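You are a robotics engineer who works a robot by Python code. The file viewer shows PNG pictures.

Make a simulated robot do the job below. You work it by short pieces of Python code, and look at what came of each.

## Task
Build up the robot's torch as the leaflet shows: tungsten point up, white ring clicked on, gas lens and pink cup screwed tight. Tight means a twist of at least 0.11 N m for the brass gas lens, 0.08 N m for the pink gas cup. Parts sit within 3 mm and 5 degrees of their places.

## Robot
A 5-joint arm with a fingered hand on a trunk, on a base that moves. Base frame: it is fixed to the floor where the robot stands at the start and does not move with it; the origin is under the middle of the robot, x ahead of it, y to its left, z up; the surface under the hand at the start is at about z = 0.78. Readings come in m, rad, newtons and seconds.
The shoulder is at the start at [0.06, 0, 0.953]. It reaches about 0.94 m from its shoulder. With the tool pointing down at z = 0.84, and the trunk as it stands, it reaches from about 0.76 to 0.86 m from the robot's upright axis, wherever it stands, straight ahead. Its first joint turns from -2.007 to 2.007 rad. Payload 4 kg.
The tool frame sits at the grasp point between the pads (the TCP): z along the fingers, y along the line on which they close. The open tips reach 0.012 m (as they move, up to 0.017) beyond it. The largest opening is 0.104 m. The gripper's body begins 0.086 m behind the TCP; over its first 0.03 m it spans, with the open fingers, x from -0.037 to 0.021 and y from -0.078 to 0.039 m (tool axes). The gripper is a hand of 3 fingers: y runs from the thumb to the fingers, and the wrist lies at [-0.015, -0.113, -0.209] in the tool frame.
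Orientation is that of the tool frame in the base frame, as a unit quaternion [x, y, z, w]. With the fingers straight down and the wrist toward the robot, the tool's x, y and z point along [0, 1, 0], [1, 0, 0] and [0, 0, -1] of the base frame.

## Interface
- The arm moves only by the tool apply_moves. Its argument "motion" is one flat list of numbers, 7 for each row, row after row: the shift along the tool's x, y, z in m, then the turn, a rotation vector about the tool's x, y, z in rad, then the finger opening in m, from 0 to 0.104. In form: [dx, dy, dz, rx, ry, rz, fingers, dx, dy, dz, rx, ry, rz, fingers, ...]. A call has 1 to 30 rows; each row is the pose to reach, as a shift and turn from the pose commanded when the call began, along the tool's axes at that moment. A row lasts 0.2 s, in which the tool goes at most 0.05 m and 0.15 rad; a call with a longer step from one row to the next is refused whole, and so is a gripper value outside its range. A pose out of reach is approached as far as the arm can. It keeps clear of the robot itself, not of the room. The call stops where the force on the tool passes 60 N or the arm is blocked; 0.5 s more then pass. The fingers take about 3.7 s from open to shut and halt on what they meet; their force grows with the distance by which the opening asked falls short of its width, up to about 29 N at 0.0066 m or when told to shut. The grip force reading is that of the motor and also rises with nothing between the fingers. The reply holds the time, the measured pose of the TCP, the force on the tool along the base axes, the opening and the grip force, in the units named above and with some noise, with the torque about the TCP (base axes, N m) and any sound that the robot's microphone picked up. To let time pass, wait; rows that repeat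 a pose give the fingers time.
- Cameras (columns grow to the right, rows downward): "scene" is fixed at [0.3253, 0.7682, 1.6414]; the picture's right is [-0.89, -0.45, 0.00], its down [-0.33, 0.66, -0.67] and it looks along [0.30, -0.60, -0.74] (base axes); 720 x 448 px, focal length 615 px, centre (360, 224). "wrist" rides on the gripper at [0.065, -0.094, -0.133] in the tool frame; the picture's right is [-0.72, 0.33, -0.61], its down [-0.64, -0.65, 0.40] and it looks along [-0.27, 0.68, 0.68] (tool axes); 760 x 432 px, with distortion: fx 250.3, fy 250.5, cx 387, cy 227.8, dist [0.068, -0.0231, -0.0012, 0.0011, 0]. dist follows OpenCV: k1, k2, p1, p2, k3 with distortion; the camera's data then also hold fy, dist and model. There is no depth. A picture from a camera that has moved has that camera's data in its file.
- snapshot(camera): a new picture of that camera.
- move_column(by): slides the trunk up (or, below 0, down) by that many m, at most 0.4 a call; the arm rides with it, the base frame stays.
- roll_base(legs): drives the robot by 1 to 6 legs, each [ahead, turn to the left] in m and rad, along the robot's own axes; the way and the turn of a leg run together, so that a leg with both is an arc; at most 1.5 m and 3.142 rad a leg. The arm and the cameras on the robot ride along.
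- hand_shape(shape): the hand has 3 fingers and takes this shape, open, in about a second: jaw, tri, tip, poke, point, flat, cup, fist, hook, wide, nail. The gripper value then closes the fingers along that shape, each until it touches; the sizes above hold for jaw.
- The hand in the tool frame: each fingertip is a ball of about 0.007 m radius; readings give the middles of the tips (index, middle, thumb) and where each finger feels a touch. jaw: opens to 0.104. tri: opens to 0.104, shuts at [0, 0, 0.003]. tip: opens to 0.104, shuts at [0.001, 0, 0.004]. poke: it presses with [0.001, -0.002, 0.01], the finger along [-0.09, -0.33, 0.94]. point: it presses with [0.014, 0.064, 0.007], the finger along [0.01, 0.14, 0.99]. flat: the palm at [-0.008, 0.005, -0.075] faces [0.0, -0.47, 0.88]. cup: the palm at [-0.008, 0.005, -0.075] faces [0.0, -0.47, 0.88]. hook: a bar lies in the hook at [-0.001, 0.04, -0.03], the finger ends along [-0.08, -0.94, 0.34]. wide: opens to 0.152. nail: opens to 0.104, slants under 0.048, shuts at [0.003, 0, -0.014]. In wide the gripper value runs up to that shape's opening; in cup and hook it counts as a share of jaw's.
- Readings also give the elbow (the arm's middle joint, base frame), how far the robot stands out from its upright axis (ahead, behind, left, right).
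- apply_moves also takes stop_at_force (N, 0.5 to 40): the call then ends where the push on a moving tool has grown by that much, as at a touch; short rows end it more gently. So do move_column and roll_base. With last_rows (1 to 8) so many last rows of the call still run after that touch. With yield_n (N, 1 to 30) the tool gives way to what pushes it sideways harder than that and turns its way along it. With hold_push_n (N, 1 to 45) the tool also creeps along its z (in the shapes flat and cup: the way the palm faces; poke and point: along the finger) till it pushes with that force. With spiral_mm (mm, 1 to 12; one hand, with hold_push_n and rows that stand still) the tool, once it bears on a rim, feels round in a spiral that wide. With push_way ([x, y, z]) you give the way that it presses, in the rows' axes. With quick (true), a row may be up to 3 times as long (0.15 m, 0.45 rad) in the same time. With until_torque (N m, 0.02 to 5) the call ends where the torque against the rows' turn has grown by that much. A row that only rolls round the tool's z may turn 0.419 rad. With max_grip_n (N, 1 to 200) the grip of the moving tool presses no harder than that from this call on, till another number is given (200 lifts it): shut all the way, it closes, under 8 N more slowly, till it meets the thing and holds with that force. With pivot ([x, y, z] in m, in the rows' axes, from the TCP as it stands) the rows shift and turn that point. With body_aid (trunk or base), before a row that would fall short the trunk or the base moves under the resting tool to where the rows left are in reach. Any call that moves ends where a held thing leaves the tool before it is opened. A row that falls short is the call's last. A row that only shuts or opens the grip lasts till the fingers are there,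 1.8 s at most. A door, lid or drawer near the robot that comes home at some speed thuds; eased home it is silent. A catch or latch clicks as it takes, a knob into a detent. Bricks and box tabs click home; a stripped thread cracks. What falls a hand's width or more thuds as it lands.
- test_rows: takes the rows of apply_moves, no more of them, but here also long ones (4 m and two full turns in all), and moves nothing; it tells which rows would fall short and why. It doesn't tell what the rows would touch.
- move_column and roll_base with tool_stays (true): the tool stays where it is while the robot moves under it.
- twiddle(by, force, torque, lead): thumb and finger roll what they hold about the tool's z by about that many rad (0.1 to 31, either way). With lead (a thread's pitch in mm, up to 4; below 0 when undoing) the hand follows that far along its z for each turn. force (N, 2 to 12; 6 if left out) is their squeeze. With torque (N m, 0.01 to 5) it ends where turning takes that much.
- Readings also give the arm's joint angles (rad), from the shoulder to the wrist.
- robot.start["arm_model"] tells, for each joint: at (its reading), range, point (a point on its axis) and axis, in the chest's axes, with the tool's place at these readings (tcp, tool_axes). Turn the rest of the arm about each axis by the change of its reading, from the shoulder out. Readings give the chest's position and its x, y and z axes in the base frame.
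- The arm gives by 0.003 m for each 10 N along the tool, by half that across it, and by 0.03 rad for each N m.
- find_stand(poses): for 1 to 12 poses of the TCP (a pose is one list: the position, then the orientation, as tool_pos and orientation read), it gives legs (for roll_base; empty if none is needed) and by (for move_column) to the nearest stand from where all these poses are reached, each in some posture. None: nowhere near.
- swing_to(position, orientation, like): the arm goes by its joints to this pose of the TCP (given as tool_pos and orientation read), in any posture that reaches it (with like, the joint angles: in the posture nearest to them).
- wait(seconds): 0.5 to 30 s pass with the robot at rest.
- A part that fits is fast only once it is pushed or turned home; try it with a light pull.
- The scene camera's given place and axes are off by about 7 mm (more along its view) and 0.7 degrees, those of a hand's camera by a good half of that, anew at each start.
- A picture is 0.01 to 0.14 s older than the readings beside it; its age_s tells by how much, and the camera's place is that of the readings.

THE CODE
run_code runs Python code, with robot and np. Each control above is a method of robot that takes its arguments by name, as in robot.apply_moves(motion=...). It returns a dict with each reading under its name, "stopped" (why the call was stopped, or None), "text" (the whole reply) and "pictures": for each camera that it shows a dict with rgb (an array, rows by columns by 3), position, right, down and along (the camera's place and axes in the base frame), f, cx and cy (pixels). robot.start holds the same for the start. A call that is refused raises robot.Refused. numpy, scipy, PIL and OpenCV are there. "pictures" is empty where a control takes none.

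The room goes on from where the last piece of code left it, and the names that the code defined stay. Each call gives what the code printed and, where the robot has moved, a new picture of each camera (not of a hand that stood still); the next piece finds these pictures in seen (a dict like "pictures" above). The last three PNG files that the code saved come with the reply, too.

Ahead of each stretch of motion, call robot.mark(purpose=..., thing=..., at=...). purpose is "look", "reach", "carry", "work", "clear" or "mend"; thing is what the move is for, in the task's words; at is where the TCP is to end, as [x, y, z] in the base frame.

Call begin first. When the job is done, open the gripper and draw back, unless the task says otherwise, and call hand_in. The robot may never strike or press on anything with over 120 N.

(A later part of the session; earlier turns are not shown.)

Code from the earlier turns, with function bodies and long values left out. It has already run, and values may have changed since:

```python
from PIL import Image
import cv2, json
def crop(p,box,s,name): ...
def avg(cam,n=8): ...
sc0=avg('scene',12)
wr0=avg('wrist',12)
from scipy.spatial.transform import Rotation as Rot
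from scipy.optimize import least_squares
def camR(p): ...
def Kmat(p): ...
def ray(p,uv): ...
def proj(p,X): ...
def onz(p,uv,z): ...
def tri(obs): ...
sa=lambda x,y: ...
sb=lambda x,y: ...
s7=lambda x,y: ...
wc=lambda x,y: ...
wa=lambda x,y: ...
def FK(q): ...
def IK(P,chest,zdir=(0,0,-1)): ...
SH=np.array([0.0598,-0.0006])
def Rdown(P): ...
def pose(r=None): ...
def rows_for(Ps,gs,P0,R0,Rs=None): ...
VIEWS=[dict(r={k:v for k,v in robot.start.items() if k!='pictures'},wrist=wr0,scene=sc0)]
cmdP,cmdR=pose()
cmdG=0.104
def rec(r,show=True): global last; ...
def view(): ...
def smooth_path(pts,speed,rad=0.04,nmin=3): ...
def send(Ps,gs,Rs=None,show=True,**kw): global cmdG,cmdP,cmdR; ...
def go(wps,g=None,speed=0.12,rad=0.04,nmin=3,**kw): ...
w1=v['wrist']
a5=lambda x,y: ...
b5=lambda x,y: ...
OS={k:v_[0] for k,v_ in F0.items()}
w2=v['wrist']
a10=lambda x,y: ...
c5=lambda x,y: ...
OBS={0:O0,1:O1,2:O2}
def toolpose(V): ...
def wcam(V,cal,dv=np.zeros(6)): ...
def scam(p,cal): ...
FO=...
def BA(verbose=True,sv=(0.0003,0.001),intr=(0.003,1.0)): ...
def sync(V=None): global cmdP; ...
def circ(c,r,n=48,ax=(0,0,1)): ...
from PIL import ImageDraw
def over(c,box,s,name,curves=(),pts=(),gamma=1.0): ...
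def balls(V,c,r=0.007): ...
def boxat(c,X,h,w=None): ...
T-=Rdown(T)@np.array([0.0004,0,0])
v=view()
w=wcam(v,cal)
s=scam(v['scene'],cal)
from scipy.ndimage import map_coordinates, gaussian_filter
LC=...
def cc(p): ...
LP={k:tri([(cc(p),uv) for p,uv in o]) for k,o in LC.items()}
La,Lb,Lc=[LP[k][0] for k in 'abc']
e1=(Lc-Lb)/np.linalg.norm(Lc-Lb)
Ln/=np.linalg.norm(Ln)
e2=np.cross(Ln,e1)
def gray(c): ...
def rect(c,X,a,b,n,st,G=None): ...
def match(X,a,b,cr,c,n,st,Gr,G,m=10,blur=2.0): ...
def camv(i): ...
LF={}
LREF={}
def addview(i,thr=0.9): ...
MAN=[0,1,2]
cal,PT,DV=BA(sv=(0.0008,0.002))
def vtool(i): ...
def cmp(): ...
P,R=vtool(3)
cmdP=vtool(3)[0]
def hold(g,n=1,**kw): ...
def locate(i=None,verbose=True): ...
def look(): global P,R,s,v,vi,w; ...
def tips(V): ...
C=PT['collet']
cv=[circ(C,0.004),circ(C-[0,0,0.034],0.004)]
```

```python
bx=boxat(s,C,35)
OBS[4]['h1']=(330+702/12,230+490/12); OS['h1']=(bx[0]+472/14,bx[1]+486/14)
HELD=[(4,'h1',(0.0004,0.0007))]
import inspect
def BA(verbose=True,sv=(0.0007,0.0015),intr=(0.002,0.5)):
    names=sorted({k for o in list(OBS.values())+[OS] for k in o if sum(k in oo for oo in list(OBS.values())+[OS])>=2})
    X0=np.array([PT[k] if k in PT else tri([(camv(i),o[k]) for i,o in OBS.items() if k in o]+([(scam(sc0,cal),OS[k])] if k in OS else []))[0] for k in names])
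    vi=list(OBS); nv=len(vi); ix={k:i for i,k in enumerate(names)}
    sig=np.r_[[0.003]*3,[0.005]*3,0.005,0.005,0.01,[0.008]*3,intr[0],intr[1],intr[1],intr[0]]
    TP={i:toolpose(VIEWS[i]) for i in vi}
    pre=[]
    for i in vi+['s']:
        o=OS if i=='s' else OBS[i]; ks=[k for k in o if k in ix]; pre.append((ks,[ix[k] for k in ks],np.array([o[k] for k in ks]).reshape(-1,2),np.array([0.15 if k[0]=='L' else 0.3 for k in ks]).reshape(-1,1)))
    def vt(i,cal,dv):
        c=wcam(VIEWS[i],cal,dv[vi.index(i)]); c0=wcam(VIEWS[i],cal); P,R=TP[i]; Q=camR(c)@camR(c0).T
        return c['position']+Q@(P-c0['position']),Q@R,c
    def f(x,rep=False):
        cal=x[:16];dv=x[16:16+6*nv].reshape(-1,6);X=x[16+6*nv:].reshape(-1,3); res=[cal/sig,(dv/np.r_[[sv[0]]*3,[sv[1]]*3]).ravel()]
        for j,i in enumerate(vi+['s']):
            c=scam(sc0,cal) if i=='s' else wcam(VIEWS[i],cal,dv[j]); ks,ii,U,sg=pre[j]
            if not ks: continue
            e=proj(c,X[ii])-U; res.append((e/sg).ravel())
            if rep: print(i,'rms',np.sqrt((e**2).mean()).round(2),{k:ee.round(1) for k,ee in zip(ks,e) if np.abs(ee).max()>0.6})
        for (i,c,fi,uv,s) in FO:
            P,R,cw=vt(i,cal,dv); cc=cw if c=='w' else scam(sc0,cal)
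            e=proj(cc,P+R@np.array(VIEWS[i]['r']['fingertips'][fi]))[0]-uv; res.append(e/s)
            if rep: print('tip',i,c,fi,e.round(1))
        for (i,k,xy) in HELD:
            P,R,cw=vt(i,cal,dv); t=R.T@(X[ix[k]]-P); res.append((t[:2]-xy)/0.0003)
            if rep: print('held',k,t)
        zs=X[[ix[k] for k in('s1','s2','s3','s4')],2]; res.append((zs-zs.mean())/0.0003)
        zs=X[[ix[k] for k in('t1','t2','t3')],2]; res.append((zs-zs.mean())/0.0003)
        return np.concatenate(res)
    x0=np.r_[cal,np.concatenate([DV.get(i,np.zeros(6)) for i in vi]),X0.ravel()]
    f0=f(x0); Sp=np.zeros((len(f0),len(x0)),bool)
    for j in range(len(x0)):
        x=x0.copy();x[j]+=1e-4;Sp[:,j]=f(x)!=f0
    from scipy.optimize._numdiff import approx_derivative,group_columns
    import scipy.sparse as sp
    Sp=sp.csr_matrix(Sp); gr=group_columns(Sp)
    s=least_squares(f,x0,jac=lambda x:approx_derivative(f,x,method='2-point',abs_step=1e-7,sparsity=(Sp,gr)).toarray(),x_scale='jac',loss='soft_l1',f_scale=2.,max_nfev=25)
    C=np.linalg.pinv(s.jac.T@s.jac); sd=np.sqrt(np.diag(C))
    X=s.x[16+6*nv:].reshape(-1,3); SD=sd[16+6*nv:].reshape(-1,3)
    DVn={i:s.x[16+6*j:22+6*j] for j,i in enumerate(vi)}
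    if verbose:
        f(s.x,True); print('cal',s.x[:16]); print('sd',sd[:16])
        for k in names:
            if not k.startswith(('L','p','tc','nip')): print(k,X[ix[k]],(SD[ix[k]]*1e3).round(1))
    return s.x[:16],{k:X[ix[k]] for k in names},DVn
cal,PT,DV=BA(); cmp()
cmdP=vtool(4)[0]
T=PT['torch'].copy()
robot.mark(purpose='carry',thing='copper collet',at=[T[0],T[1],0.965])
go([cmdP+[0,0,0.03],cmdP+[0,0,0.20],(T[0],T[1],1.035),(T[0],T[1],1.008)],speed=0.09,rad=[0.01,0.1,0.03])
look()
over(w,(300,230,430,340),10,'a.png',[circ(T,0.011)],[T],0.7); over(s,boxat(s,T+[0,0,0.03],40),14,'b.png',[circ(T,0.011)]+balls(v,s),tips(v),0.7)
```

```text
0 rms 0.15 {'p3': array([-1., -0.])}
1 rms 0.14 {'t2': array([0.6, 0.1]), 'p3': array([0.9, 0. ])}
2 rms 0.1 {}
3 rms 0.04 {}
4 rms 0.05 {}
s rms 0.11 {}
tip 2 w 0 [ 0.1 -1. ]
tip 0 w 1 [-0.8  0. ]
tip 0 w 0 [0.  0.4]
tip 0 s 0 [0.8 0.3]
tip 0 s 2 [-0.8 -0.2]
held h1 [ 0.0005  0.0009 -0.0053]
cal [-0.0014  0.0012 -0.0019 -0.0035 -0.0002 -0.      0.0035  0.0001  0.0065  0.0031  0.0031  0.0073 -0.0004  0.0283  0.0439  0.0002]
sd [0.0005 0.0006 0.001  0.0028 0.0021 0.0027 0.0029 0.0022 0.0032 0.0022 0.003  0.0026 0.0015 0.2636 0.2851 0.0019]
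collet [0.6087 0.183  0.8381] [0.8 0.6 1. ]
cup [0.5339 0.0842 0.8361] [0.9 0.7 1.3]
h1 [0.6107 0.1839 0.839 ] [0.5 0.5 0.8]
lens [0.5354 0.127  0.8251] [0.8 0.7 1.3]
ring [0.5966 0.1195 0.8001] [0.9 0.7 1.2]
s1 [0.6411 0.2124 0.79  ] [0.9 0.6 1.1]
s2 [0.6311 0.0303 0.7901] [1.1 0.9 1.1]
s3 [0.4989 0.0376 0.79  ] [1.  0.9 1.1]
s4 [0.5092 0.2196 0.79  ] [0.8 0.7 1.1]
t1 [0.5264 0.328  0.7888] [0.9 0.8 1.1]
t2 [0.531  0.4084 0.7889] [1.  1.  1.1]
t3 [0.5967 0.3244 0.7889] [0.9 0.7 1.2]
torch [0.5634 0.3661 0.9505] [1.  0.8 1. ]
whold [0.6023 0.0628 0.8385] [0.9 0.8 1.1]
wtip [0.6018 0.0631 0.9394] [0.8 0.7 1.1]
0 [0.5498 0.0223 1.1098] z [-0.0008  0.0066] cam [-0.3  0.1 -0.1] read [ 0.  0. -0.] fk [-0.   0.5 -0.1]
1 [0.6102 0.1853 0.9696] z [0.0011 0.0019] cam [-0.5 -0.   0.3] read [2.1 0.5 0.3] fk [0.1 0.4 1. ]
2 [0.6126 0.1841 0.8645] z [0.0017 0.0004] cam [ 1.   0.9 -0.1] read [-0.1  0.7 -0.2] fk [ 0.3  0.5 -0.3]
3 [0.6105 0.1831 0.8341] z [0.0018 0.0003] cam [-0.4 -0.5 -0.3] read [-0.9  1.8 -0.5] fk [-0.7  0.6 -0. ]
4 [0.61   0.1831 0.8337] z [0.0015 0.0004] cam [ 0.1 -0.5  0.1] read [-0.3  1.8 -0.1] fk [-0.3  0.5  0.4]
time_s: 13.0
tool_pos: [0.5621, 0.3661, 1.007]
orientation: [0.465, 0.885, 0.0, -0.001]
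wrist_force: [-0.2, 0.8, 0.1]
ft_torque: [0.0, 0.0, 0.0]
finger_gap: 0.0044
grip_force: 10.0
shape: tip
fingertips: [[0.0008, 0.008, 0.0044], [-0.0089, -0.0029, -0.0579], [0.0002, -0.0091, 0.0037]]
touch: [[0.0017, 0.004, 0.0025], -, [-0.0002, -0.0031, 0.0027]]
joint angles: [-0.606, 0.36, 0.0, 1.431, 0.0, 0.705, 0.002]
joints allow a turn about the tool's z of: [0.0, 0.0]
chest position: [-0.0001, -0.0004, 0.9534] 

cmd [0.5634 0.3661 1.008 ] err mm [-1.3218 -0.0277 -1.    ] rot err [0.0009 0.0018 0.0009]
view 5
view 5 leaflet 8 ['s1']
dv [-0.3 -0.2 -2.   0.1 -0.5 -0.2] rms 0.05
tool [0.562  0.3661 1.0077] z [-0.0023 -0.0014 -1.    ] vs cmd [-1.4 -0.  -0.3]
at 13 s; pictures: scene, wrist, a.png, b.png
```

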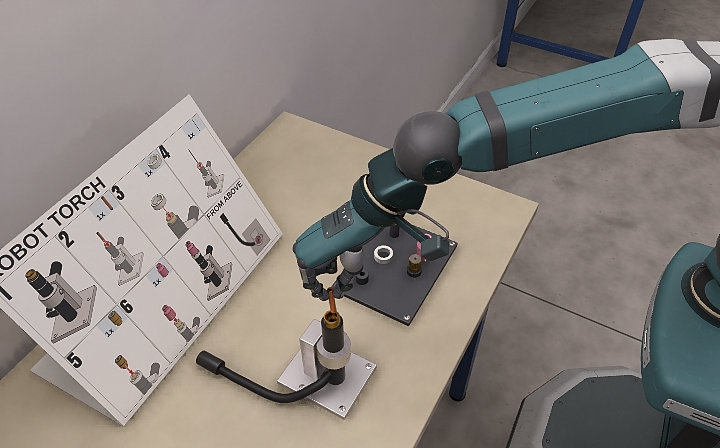

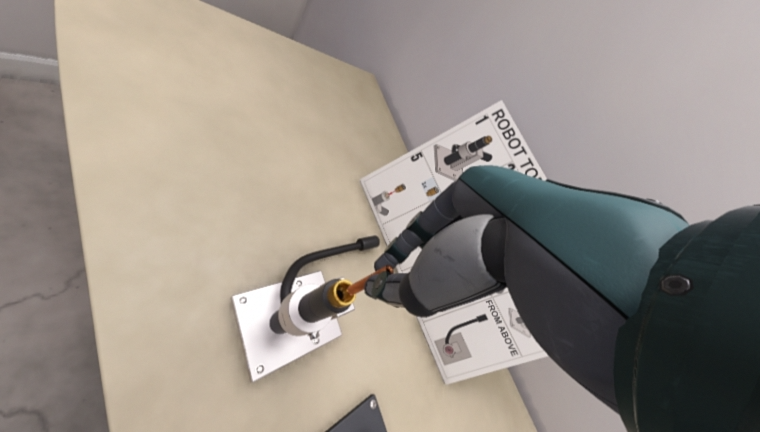

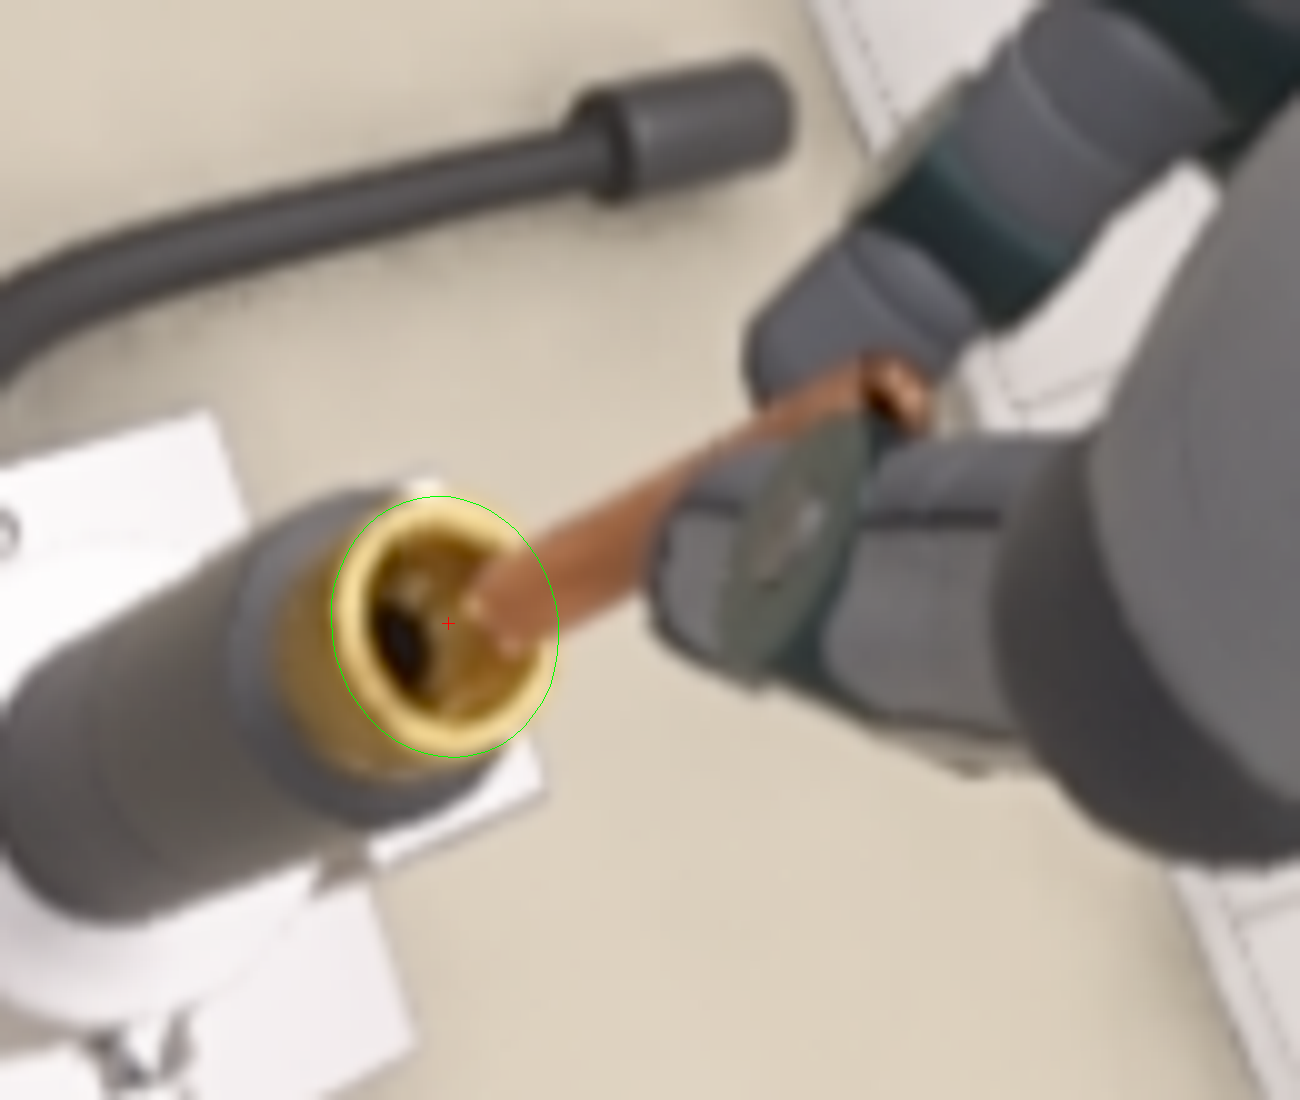

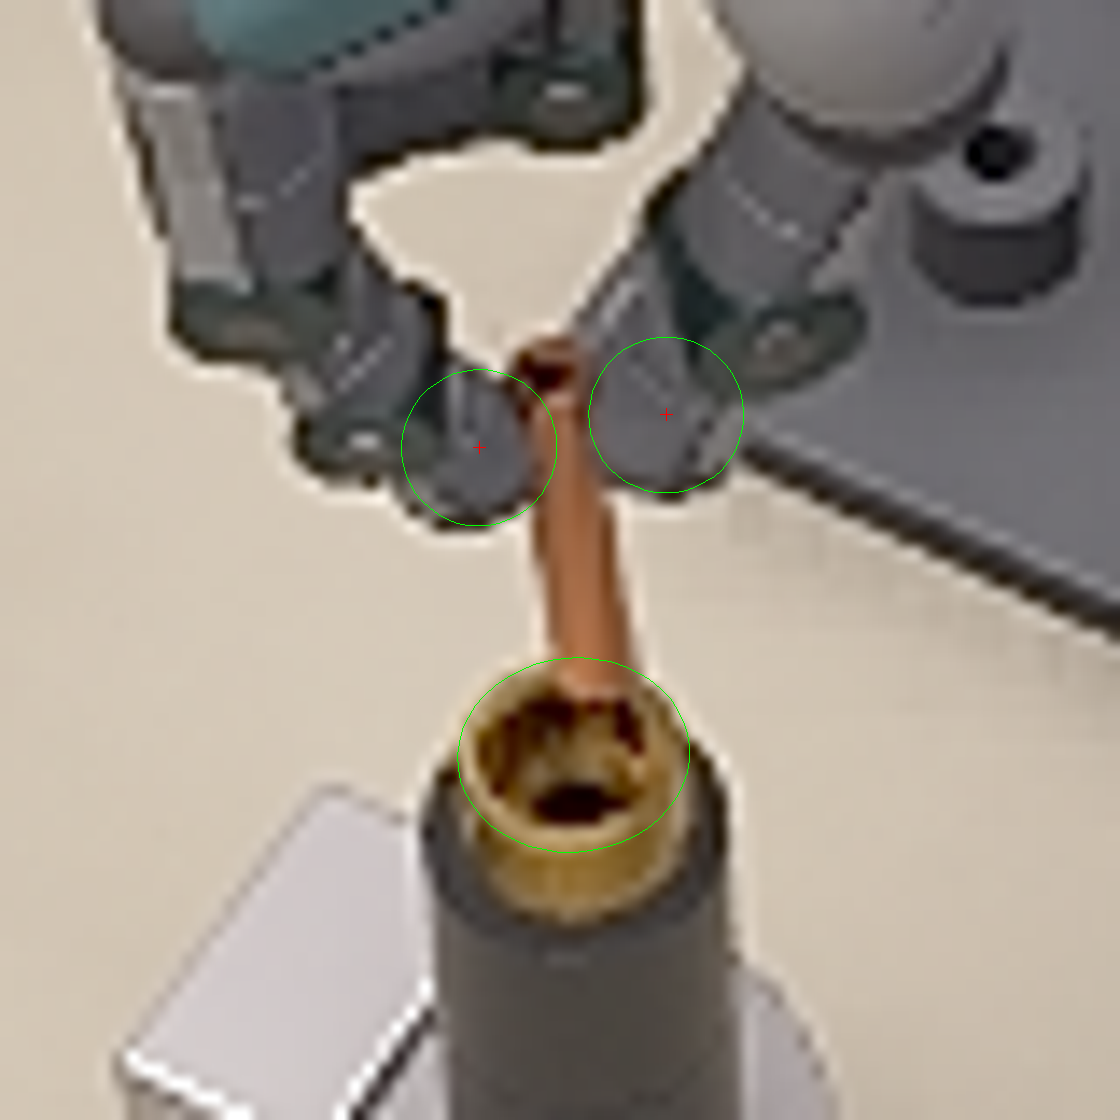

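```python
bx=boxat(s,T+[0,0,0.03],40)
OBS[5]['torch']=(300+448/10,230+624/10); OS['torch']=((bx[0]+573/14+sb(553,194)[0])/2,(bx[1]+753/14+sb(553,194)[1])/2)
OBS[5]['h2']=(300+885/10,230+408/10); OS['h2']=(bx[0]+547/14,bx[1]+373/14); HELD.append((5,'h2',(0.0006,0.0008)))
OBS[5]['h3']=(300+515/10,230+600/10); OS['h3']=(bx[0]+595/14,bx[1]+665/14)
FO+= [(5,'s',0,(bx[0]+472/14,bx[1]+451/14),0.7),(5,'s',2,(bx[0]+665/14,bx[1]+418/14),0.7)]
MAN.append(5)
cal,PT,DV=BA()
P,R=vtool(5)
print('top',R.T@(PT['h2']-P),'bot',R.T@(PT['h3']-P),np.linalg.norm(PT['h2']-PT['h3']),PT['h3']-PT['torch'])
w=camv(5)
over(w,(220,260,400,432),7,'a.png',[],[PT[k] for k in ['t1','t2','t3','tc1','tc2','s1','p1','p2','p3']])
```

```text
0 rms 0.15 {'p3': array([-1., -0.])}
1 rms 0.13 {'p3': array([0.8, 0. ])}
2 rms 0.1 {}
3 rms 0.04 {}
4 rms 0.05 {}
5 rms 0.06 {}
s rms 0.11 {}
tip 2 w 0 [ 0. -1.]
tip 0 w 1 [-1. -0.]
tip 0 w 0 [-0.1  0.3]
tip 0 s 0 [0.6 0.4]
tip 0 s 2 [-0.9 -0.2]
tip 5 s 0 [ 0.1 -0.1]
tip 5 s 2 [-0.3 -0.1]
held h1 [ 0.0006  0.0008 -0.0054]
held h2 [ 0.0006  0.0009 -0.0054]
cal [-0.0014  0.0009 -0.002  -0.0058  0.0006  0.0009  0.0018  0.0005  0.0074  0.0035  0.005   0.0085 -0.0007  0.109   0.2109  0.0001]
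sd [0.0005 0.0005 0.0008 0.0022 0.002  0.0022 0.0022 0.0018 0.0028 0.0018 0.0024 0.0023 0.0015 0.2467 0.2677 0.0019]
collet [0.6086 0.183  0.8383] [0.7 0.5 0.9]
cup [0.5337 0.0844 0.8364] [0.7 0.7 1.2]
h1 [0.6107 0.1838 0.839 ] [0.5 0.4 0.8]
h2 [0.5634 0.3671 1.0124] [0.6 0.6 0.8]
h3 [0.5611 0.3655 0.9658] [0.8 0.6 1.1]
lens [0.5352 0.1271 0.8254] [0.6 0.6 1.1]
ring [0.5963 0.1196 0.8005] [0.7 0.6 1.1]
s1 [0.6412 0.2122 0.7902] [0.7 0.5 0.9]
s2 [0.6307 0.0303 0.7903] [0.9 0.8 1. ]
s3 [0.4986 0.0379 0.7902] [0.8 0.8 1. ]
s4 [0.5092 0.2197 0.7902] [0.6 0.6 0.9]
t1 [0.5267 0.328  0.789 ] [0.7 0.6 0.9]
t2 [0.5315 0.4083 0.789 ] [0.8 0.8 0.9]
t3 [0.5969 0.3242 0.7891] [0.7 0.6 1. ]
torch [0.5639 0.3661 0.9505] [0.7 0.6 0.8]
whold [0.6019 0.0629 0.8388] [0.7 0.7 1. ]
wtip [0.6015 0.0632 0.9397] [0.7 0.7 0.9]
top [ 0.0006  0.0009 -0.0054] bot [ 0.0007 -0.0019  0.0412] 0.04667620718896898 [-0.0028 -0.0005  0.0153]
at 13 s; pictures: a.png
```

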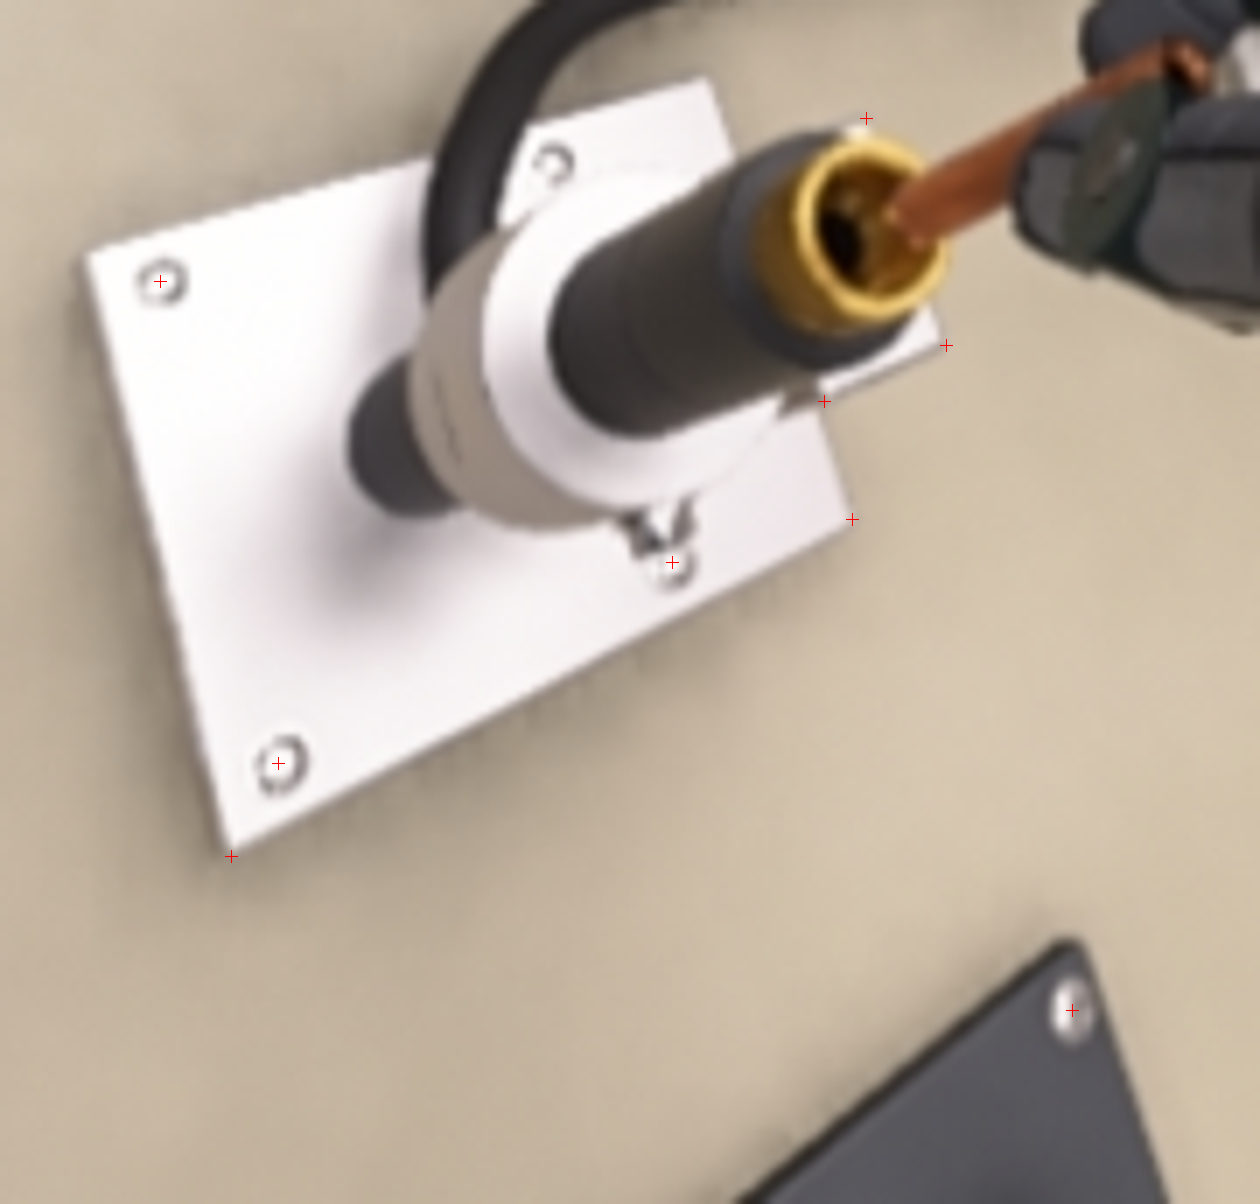

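```python
from scipy.optimize import brentq
RA=np.array([0,0.6018,0.7987]); WP=np.array([-0.0157,-0.113,-0.209])
def posefor(p_tool,a_tool,target,aw=(0,0,-1)):
    a=np.array(a_tool,float);a/=np.linalg.norm(a); Q=Rot.align_vectors([[0,0,1]],[a])[0].as_matrix()
    aw=np.array(aw,float);aw/=np.linalg.norm(aw); W=Rot.align_vectors([aw],[[0,0,-1]])[0].as_matrix()
    def mk(th):
        c,s_=np.cos(th),np.sin(th); R=W@np.array([[-s_,c,0],[c,s_,0],[0,0,-1.]]).T@Q; return np.array(target)-R@p_tool,R
    def g(th):
        P,R=mk(th); d=(P+R@WP)[:2]-SH; r=(R@RA)[:2]; return d[0]*r[1]-d[1]*r[0]
    th0=np.arctan2(target[1],target[0]-0.06); return mk(brentq(g,th0-0.7,th0+0.7))
def gopart(p_tool,a_tool,wps,g=None,speed=0.03,rad=0.02,nmin=3,a_from=None,frac=1.0,**kw):
    # move the tool-fixed point along the waypoints, blending the upright axis from the present one to a_tool
    p_tool=np.array(p_tool,float); a1=np.array(a_tool,float)/np.linalg.norm(a_tool); a0=cmdR.T@np.array([0,0,-1.])
    Xs,u=smooth_path([cmdP+cmdR@p_tool]+list(wps),speed,rad,nmin); g=cmdG if g is None else g
    PR=[posefor(p_tool,a0+(a1-a0)*min(1,uu/frac),X) for X,uu in zip(Xs,u)]
    gs=[g]*len(PR) if not callable(g) else [g(X) for X in Xs]
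    return send([p for p,_ in PR],gs,[r for _,r in PR],**kw)
cmdP=P.copy()
pb=R.T@(PT['h3']-P); ax=R.T@(PT['h3']-PT['h2']); T=PT['torch'].copy()
gopart(pb,ax,[T+[0,0,0.001]],speed=0.025)
look()
print('bottom off',P+R@pb-T)
```

```text
time_s: 14.0
tool_pos: [0.5654, 0.366, 0.9935]
orientation: [0.464, 0.885, 0.026, 0.016]
wrist_force: [0.6, -0.9, -0.4]
ft_torque: [-0.01, -0.02, 0.03]
finger_gap: 0.0044
grip_force: 10.0
shape: tip
fingertips: [[0.0008, 0.008, 0.0044], [-0.0089, -0.0029, -0.0579], [0.0002, -0.0091, 0.0037]]
touch: [[0.0008, 0.0034, 0.0025], -, [0.0003, -0.0026, 0.0033]]
joint angles: [-0.602, 0.332, 0.0, 1.529, 0.0, 0.572, -0.003]
joints allow a turn about the tool's z of: [0.0, 0.0]
chest position: [-0.0001, -0.0005, 0.9534] 

cmd [0.5638 0.3652 0.9928] err mm [1.6031 0.7704 0.7457] rot err [-0.0028 -0.0026 -0.0004]
view 6
view 6 leaflet 9 []
dv [-0.5  0.   0.1 -0.4 -1.6 -0.9] rms 0.06
tool [0.5644 0.3643 0.9936] z [ 0.0505  0.0319 -0.9982] vs cmd [ 0.6 -0.9  0.8]
bottom off [ 0.0007 -0.0009  0.0018]
at 14 s; pictures: scene, wrist
```

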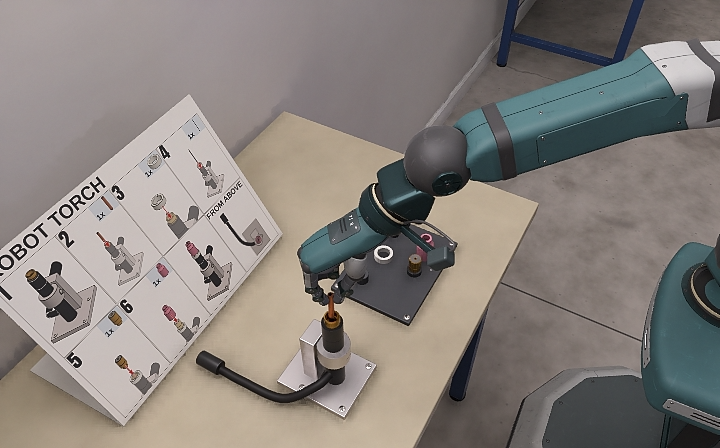

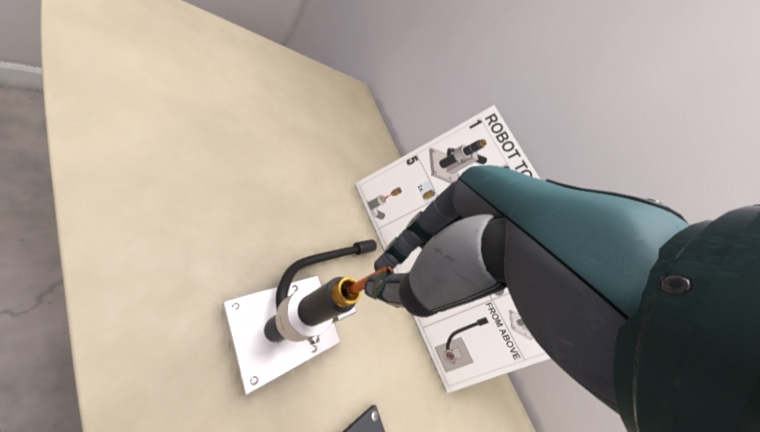

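```python
c5v=camv(5); g7=lambda x,y:(220+x/7,260+y/7)
XF={}
for k,(uv,z) in {'Lx1':(g7(280,763),0.789),'Lx2':(g7(162,282),0.789),'Lx3':(g7(552,162),0.789),'Lx4':(g7(232,852),0.788),'Lx5':(g7(87,255),0.788),'Lx6':(g7(706,77),0.788),'Lx7':(g7(852,519),0.788),'Lx8':(g7(946,345),PT['p1'][2])}.items():
    XF[k]=(5,uv,20,0.0006); PT[k]=onz(c5v,uv,z); OBS[5][k]=uv
for k,X in LF.items():
    if k in LREF: continue
    A=rect(c5v,X,e1,e2,22,0.001); uv=proj(c5v,X)[0]
    if A is not None and A.std()>10 and uv[1]<190 and uv[1]<165+(470-uv[0])*0.6 and (uv[1]<158 or uv[0]<470): LREF[k]=(5,uv); OBS[5][k]=tuple(uv); print(k)
_addview=addview
def addview(i,thr=0.9):
    _addview(i,thr)
    if i=='s': return
    c=camv(i);G=gray(c);got=[]
    for k,(ri,uv,n,st) in XF.items():
        if ri==i: continue
        cr=camv(ri); X=onz(cr,uv,PT[k][2]); un=lambda x:x/np.linalg.norm(x)
        if un(cr['position']-X)@un(c['position']-X)<0.95: continue
        u,q=match(X,np.array([1.,0,0]),np.array([0,1.,0]),cr,c,n,st,gray(cr),G,m=10)
        if q>0.9: OBS[i][k]=tuple(u);got.append(k)
    print(got)
addview('s')
OBS[6]={}; P,R=locate(6); w=camv(6); print('bottom off',P+R@pb-T)
cv=[circ(T,0.011),circ(P+R@pb,0.004),circ(T-[0,0,0.010],0.0145)]
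over(w,(300,230,430,340),10,'a.png',cv,[T],0.7); over(s,boxat(s,T+[0,0,0.02],40),14,'b.png',cv,[T],0.7)
```

```text
L9_4
L9_5
L10_3
L10_4
L10_5
L10_6
view s leaflet 54 []
view 6 leaflet 13 []
['Lx1', 'Lx2', 'Lx3', 'Lx4', 'Lx5', 'Lx6', 'Lx7']
dv [-0.7 -0.3  0.2 -1.1 -1.3 -0.6] rms 0.1
tool [0.5644 0.3646 0.9936] z [ 0.0506  0.0317 -0.9982] vs cmd [ 0.6 -0.6  0.8]
bottom off [ 0.0007 -0.0007  0.0018]
at 14 s; pictures: a.png, b.png
```

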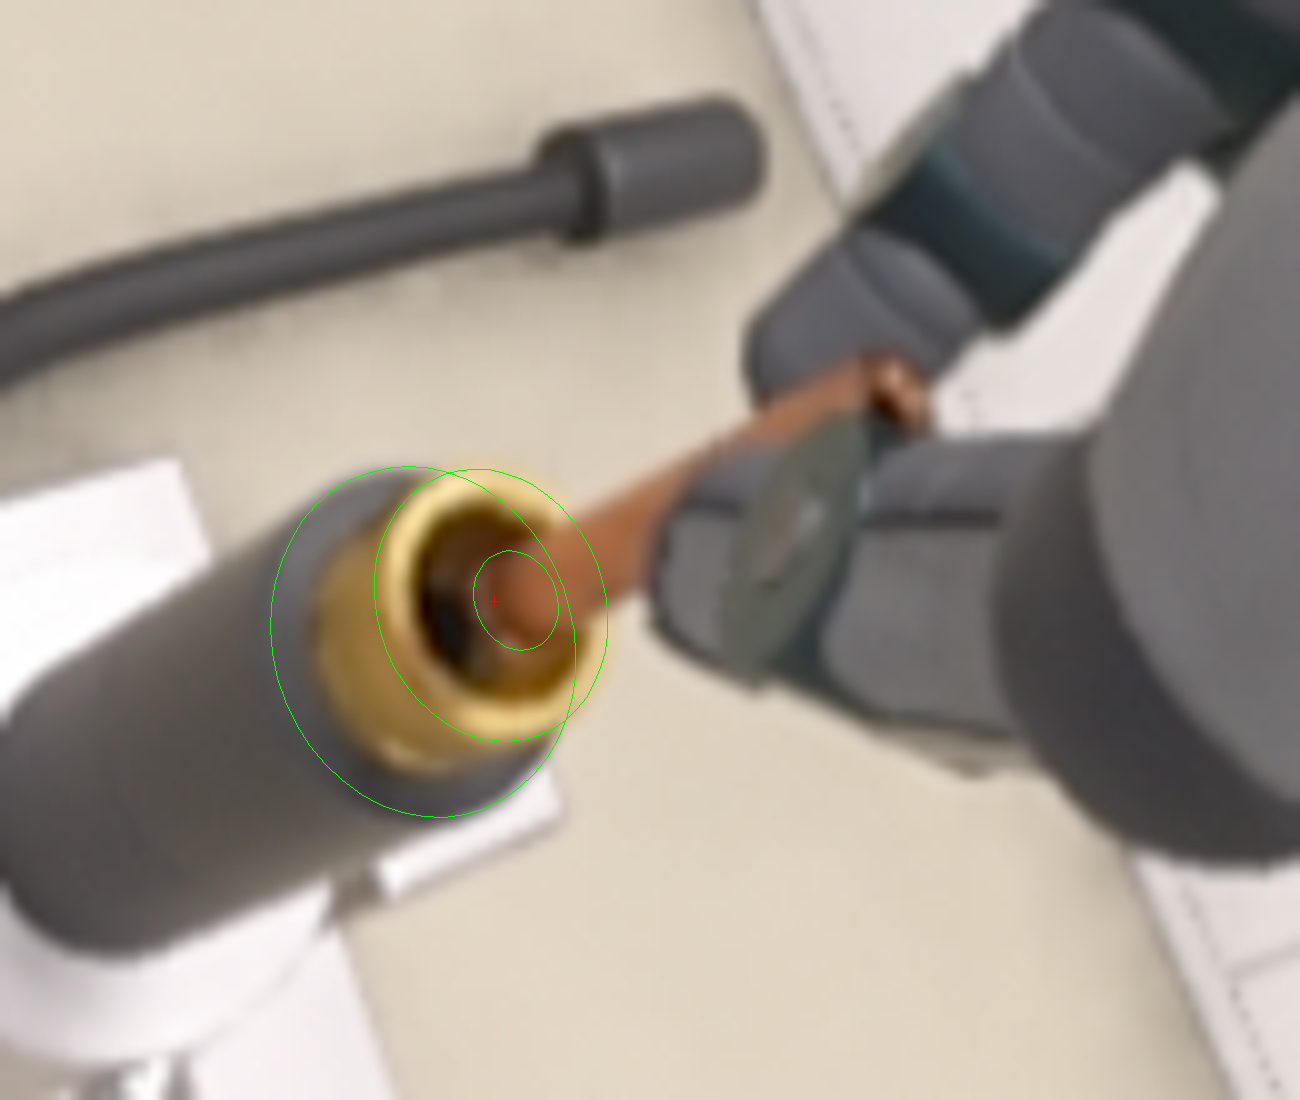

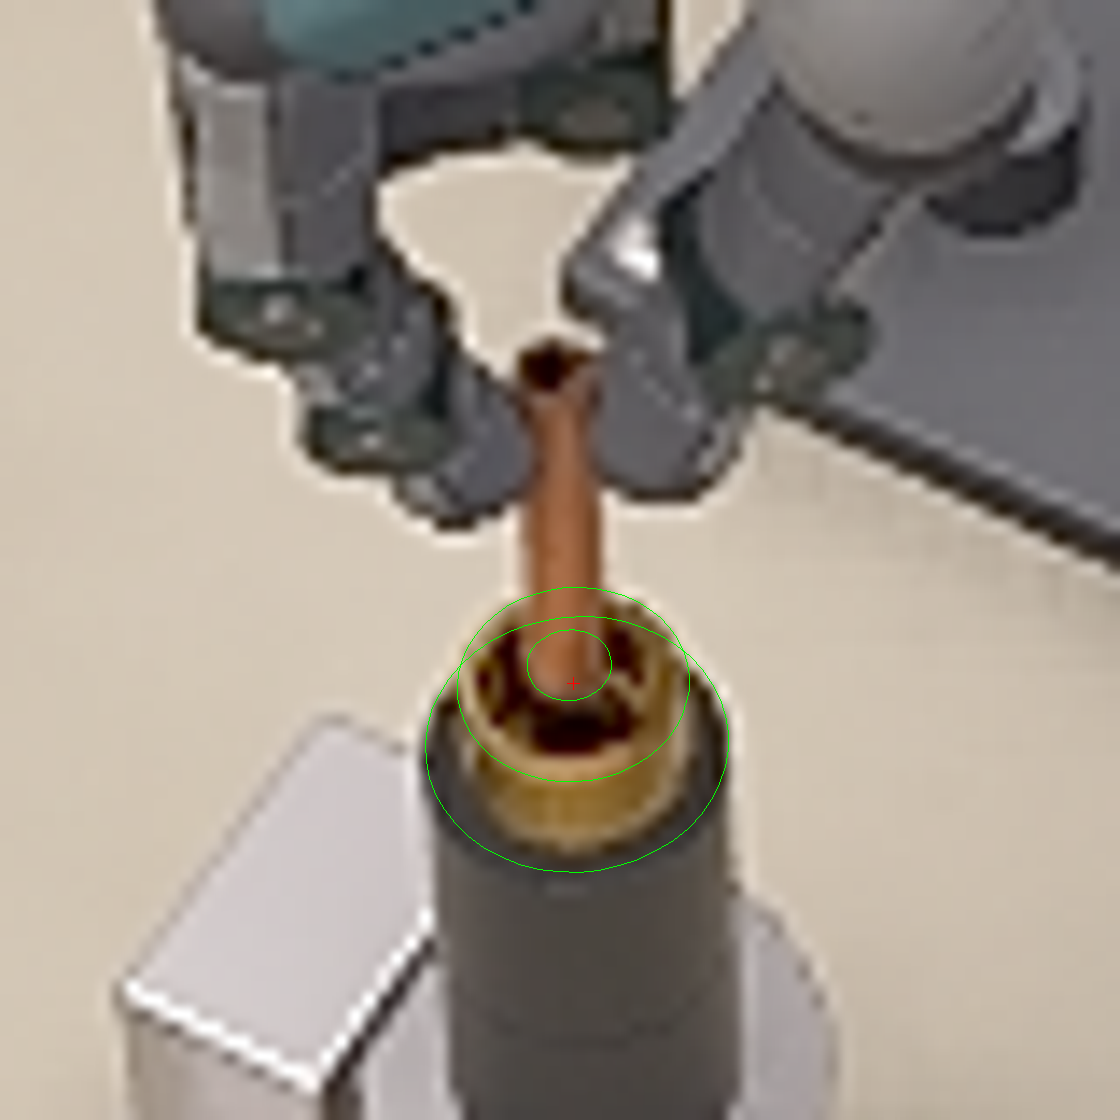

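```python
cmdP=P.copy()
gopart(pb,ax,[T+[0,0,-0.004],T+[0,0,-0.031]],speed=0.018,rad=0.003,stop_at_force=3)
look(); print('bottom off',P+R@pb-T)
cv=[circ(T,0.011),circ(T-[0,0,0.010],0.0145)]
over(w,(300,230,430,340),10,'a.png',cv,[T],0.7); over(s,boxat(s,T+[0,0,0.01],40),14,'b.png',cv,[T],0.7)
```

```text
time_s: 16.8
tool_pos: [0.5643, 0.3665, 0.963]
orientation: [0.464, 0.885, 0.027, 0.015]
wrist_force: [-0.2, 0.7, 0.3]
ft_torque: [0.01, -0.01, 0.02]
finger_gap: 0.0044
grip_force: 9.7
shape: tip
fingertips: [[0.0008, 0.008, 0.0044], [-0.0089, -0.0029, -0.0579], [0.0002, -0.0091, 0.0037]]
touch: [[0.0009, 0.0051, 0.0049], -, [0.0006, -0.0039, 0.0033]]
joint angles: [-0.604, 0.354, 0.0, 1.587, 0.0, 0.494, -0.003]
joints allow a turn about the tool's z of: [0.0, 0.0]
chest position: [-0.0002, -0.0005, 0.9533]
stopped in row 10: the force on the tool changed by as much as was asked; the commanded pose now lies on the row's line, as far along as the tool got 

cmd [0.5643 0.3665 0.963 ] err mm [0. 0. 0.] rot err [0. 0. 0.]
view 7
view 7 leaflet 10 []
['Lx1', 'Lx2', 'Lx3', 'Lx4', 'Lx5', 'Lx6', 'Lx7']
dv [-0.4  0.3 -0.5  0.  -1.   0.5] rms 0.22
tool [0.5644 0.3651 0.963 ] z [ 0.0499  0.0338 -0.9982] vs cmd [ 0.1 -1.4  0. ]
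bottom off [ 0.0007 -0.     -0.0287]
at 17 s; pictures: scene, wrist, a.png, b.png
```

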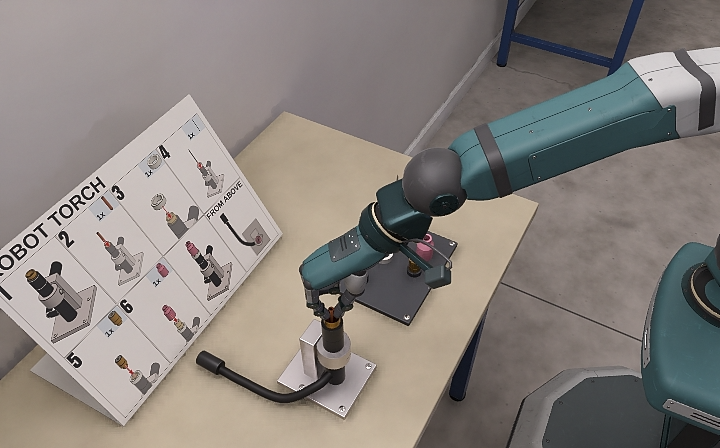

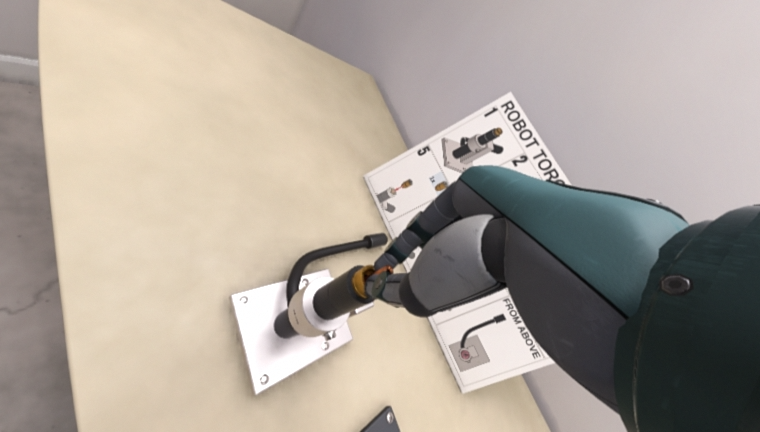

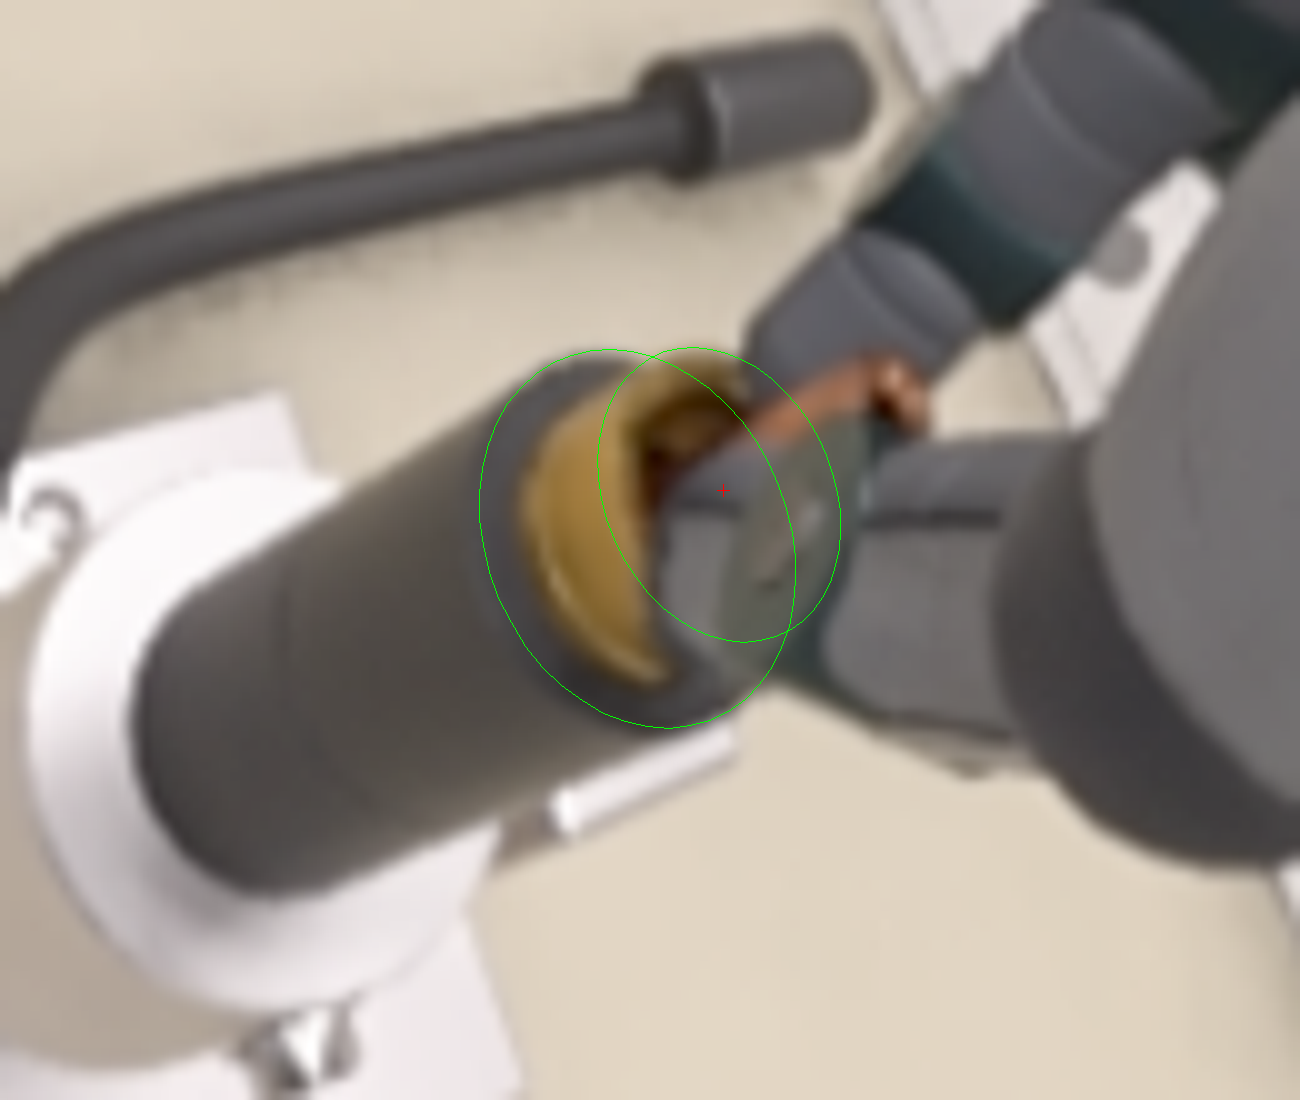

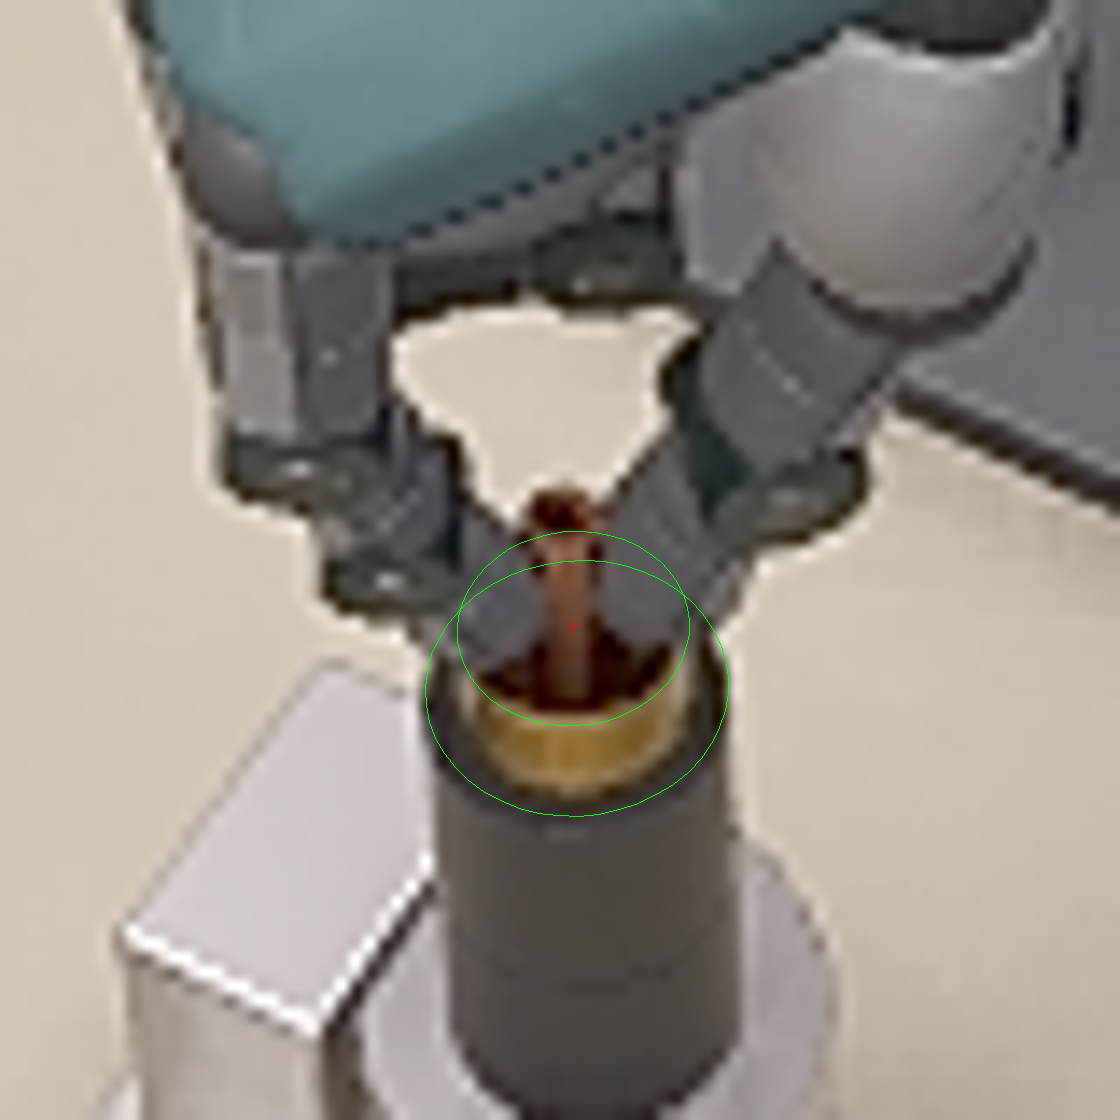

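```python
cmdP,cmdR=P.copy(),R.copy()
robot.mark(purpose='clear',thing='copper collet',at=[float(x) for x in cmdP+[0,0,0.04]])
hold(0.018,1,show=False)
G=PT['ring'].copy()
gopart([0,0,0],[0,0,1],[cmdP+[0,0,0.03]],g=0.03,speed=0.06,show=False) if False else None
robot.mark(purpose='reach',thing='white ring',at=[G[0],G[1],0.8005])
gopart([0,0,0],[0,0,1],[cmdP+[0,0,0.06],(G[0]-0.005,G[1]+0.03,0.98),(G[0],G[1],0.88),(G[0],G[1],0.835)],g=0.042,speed=0.10,rad=[0.03,0.1,0.03],frac=0.5)
look()
cv=[circ(G,0.015),circ(G-[0,0,0.012],0.015),circ(G,0.010)]
over(w,(310,230,440,350),10,'a.png',cv+balls(v,w),[G],0.7); over(s,boxat(s,T+[0,0,0.01],30),18,'b.png',[circ(T+[0,0,0.0175],0.004)],[T],0.7)
crop(s,(320,140,500,300),6,'c.png')
```

```text
time_s: 22.7
tool_pos: [0.594, 0.1199, 0.8354]
orientation: [0.637, 0.771, 0.0, -0.001]
wrist_force: [-0.9, 0.2, 0.1]
ft_torque: [0.01, 0.01, 0.02]
finger_gap: 0.0405
grip_force: 0.0
shape: tip
fingertips: [[0.0002, 0.0281, 0.0046], [-0.0086, -0.0045, -0.0468], [0.0003, -0.0285, 0.0029]]
joint angles: [-0.194, 0.347, 0.0, 1.977, 0.0, 0.173, 0.002]
joints allow a turn about the tool's z of: [0.0, 0.0]
chest position: [-0.0002, -0.0005, 0.9534] 

cmd [0.5963 0.1196 0.835 ] err mm [-2.3102  0.333   0.4   ] rot err [0.0013 0.0015 0.002 ]
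view 8
view 8 leaflet 5 ['s1', 's4']
[]
dv [-0.3  0.1 -0.7  1.7 -0.1 -1.1] rms 0.27
tool [0.5942 0.1198 0.8347] z [-0.0026  0.0009 -1.    ] vs cmd [-2.1  0.3 -0.3]
at 23 s; pictures: scene, wrist, a.png, b.png, c.png
```

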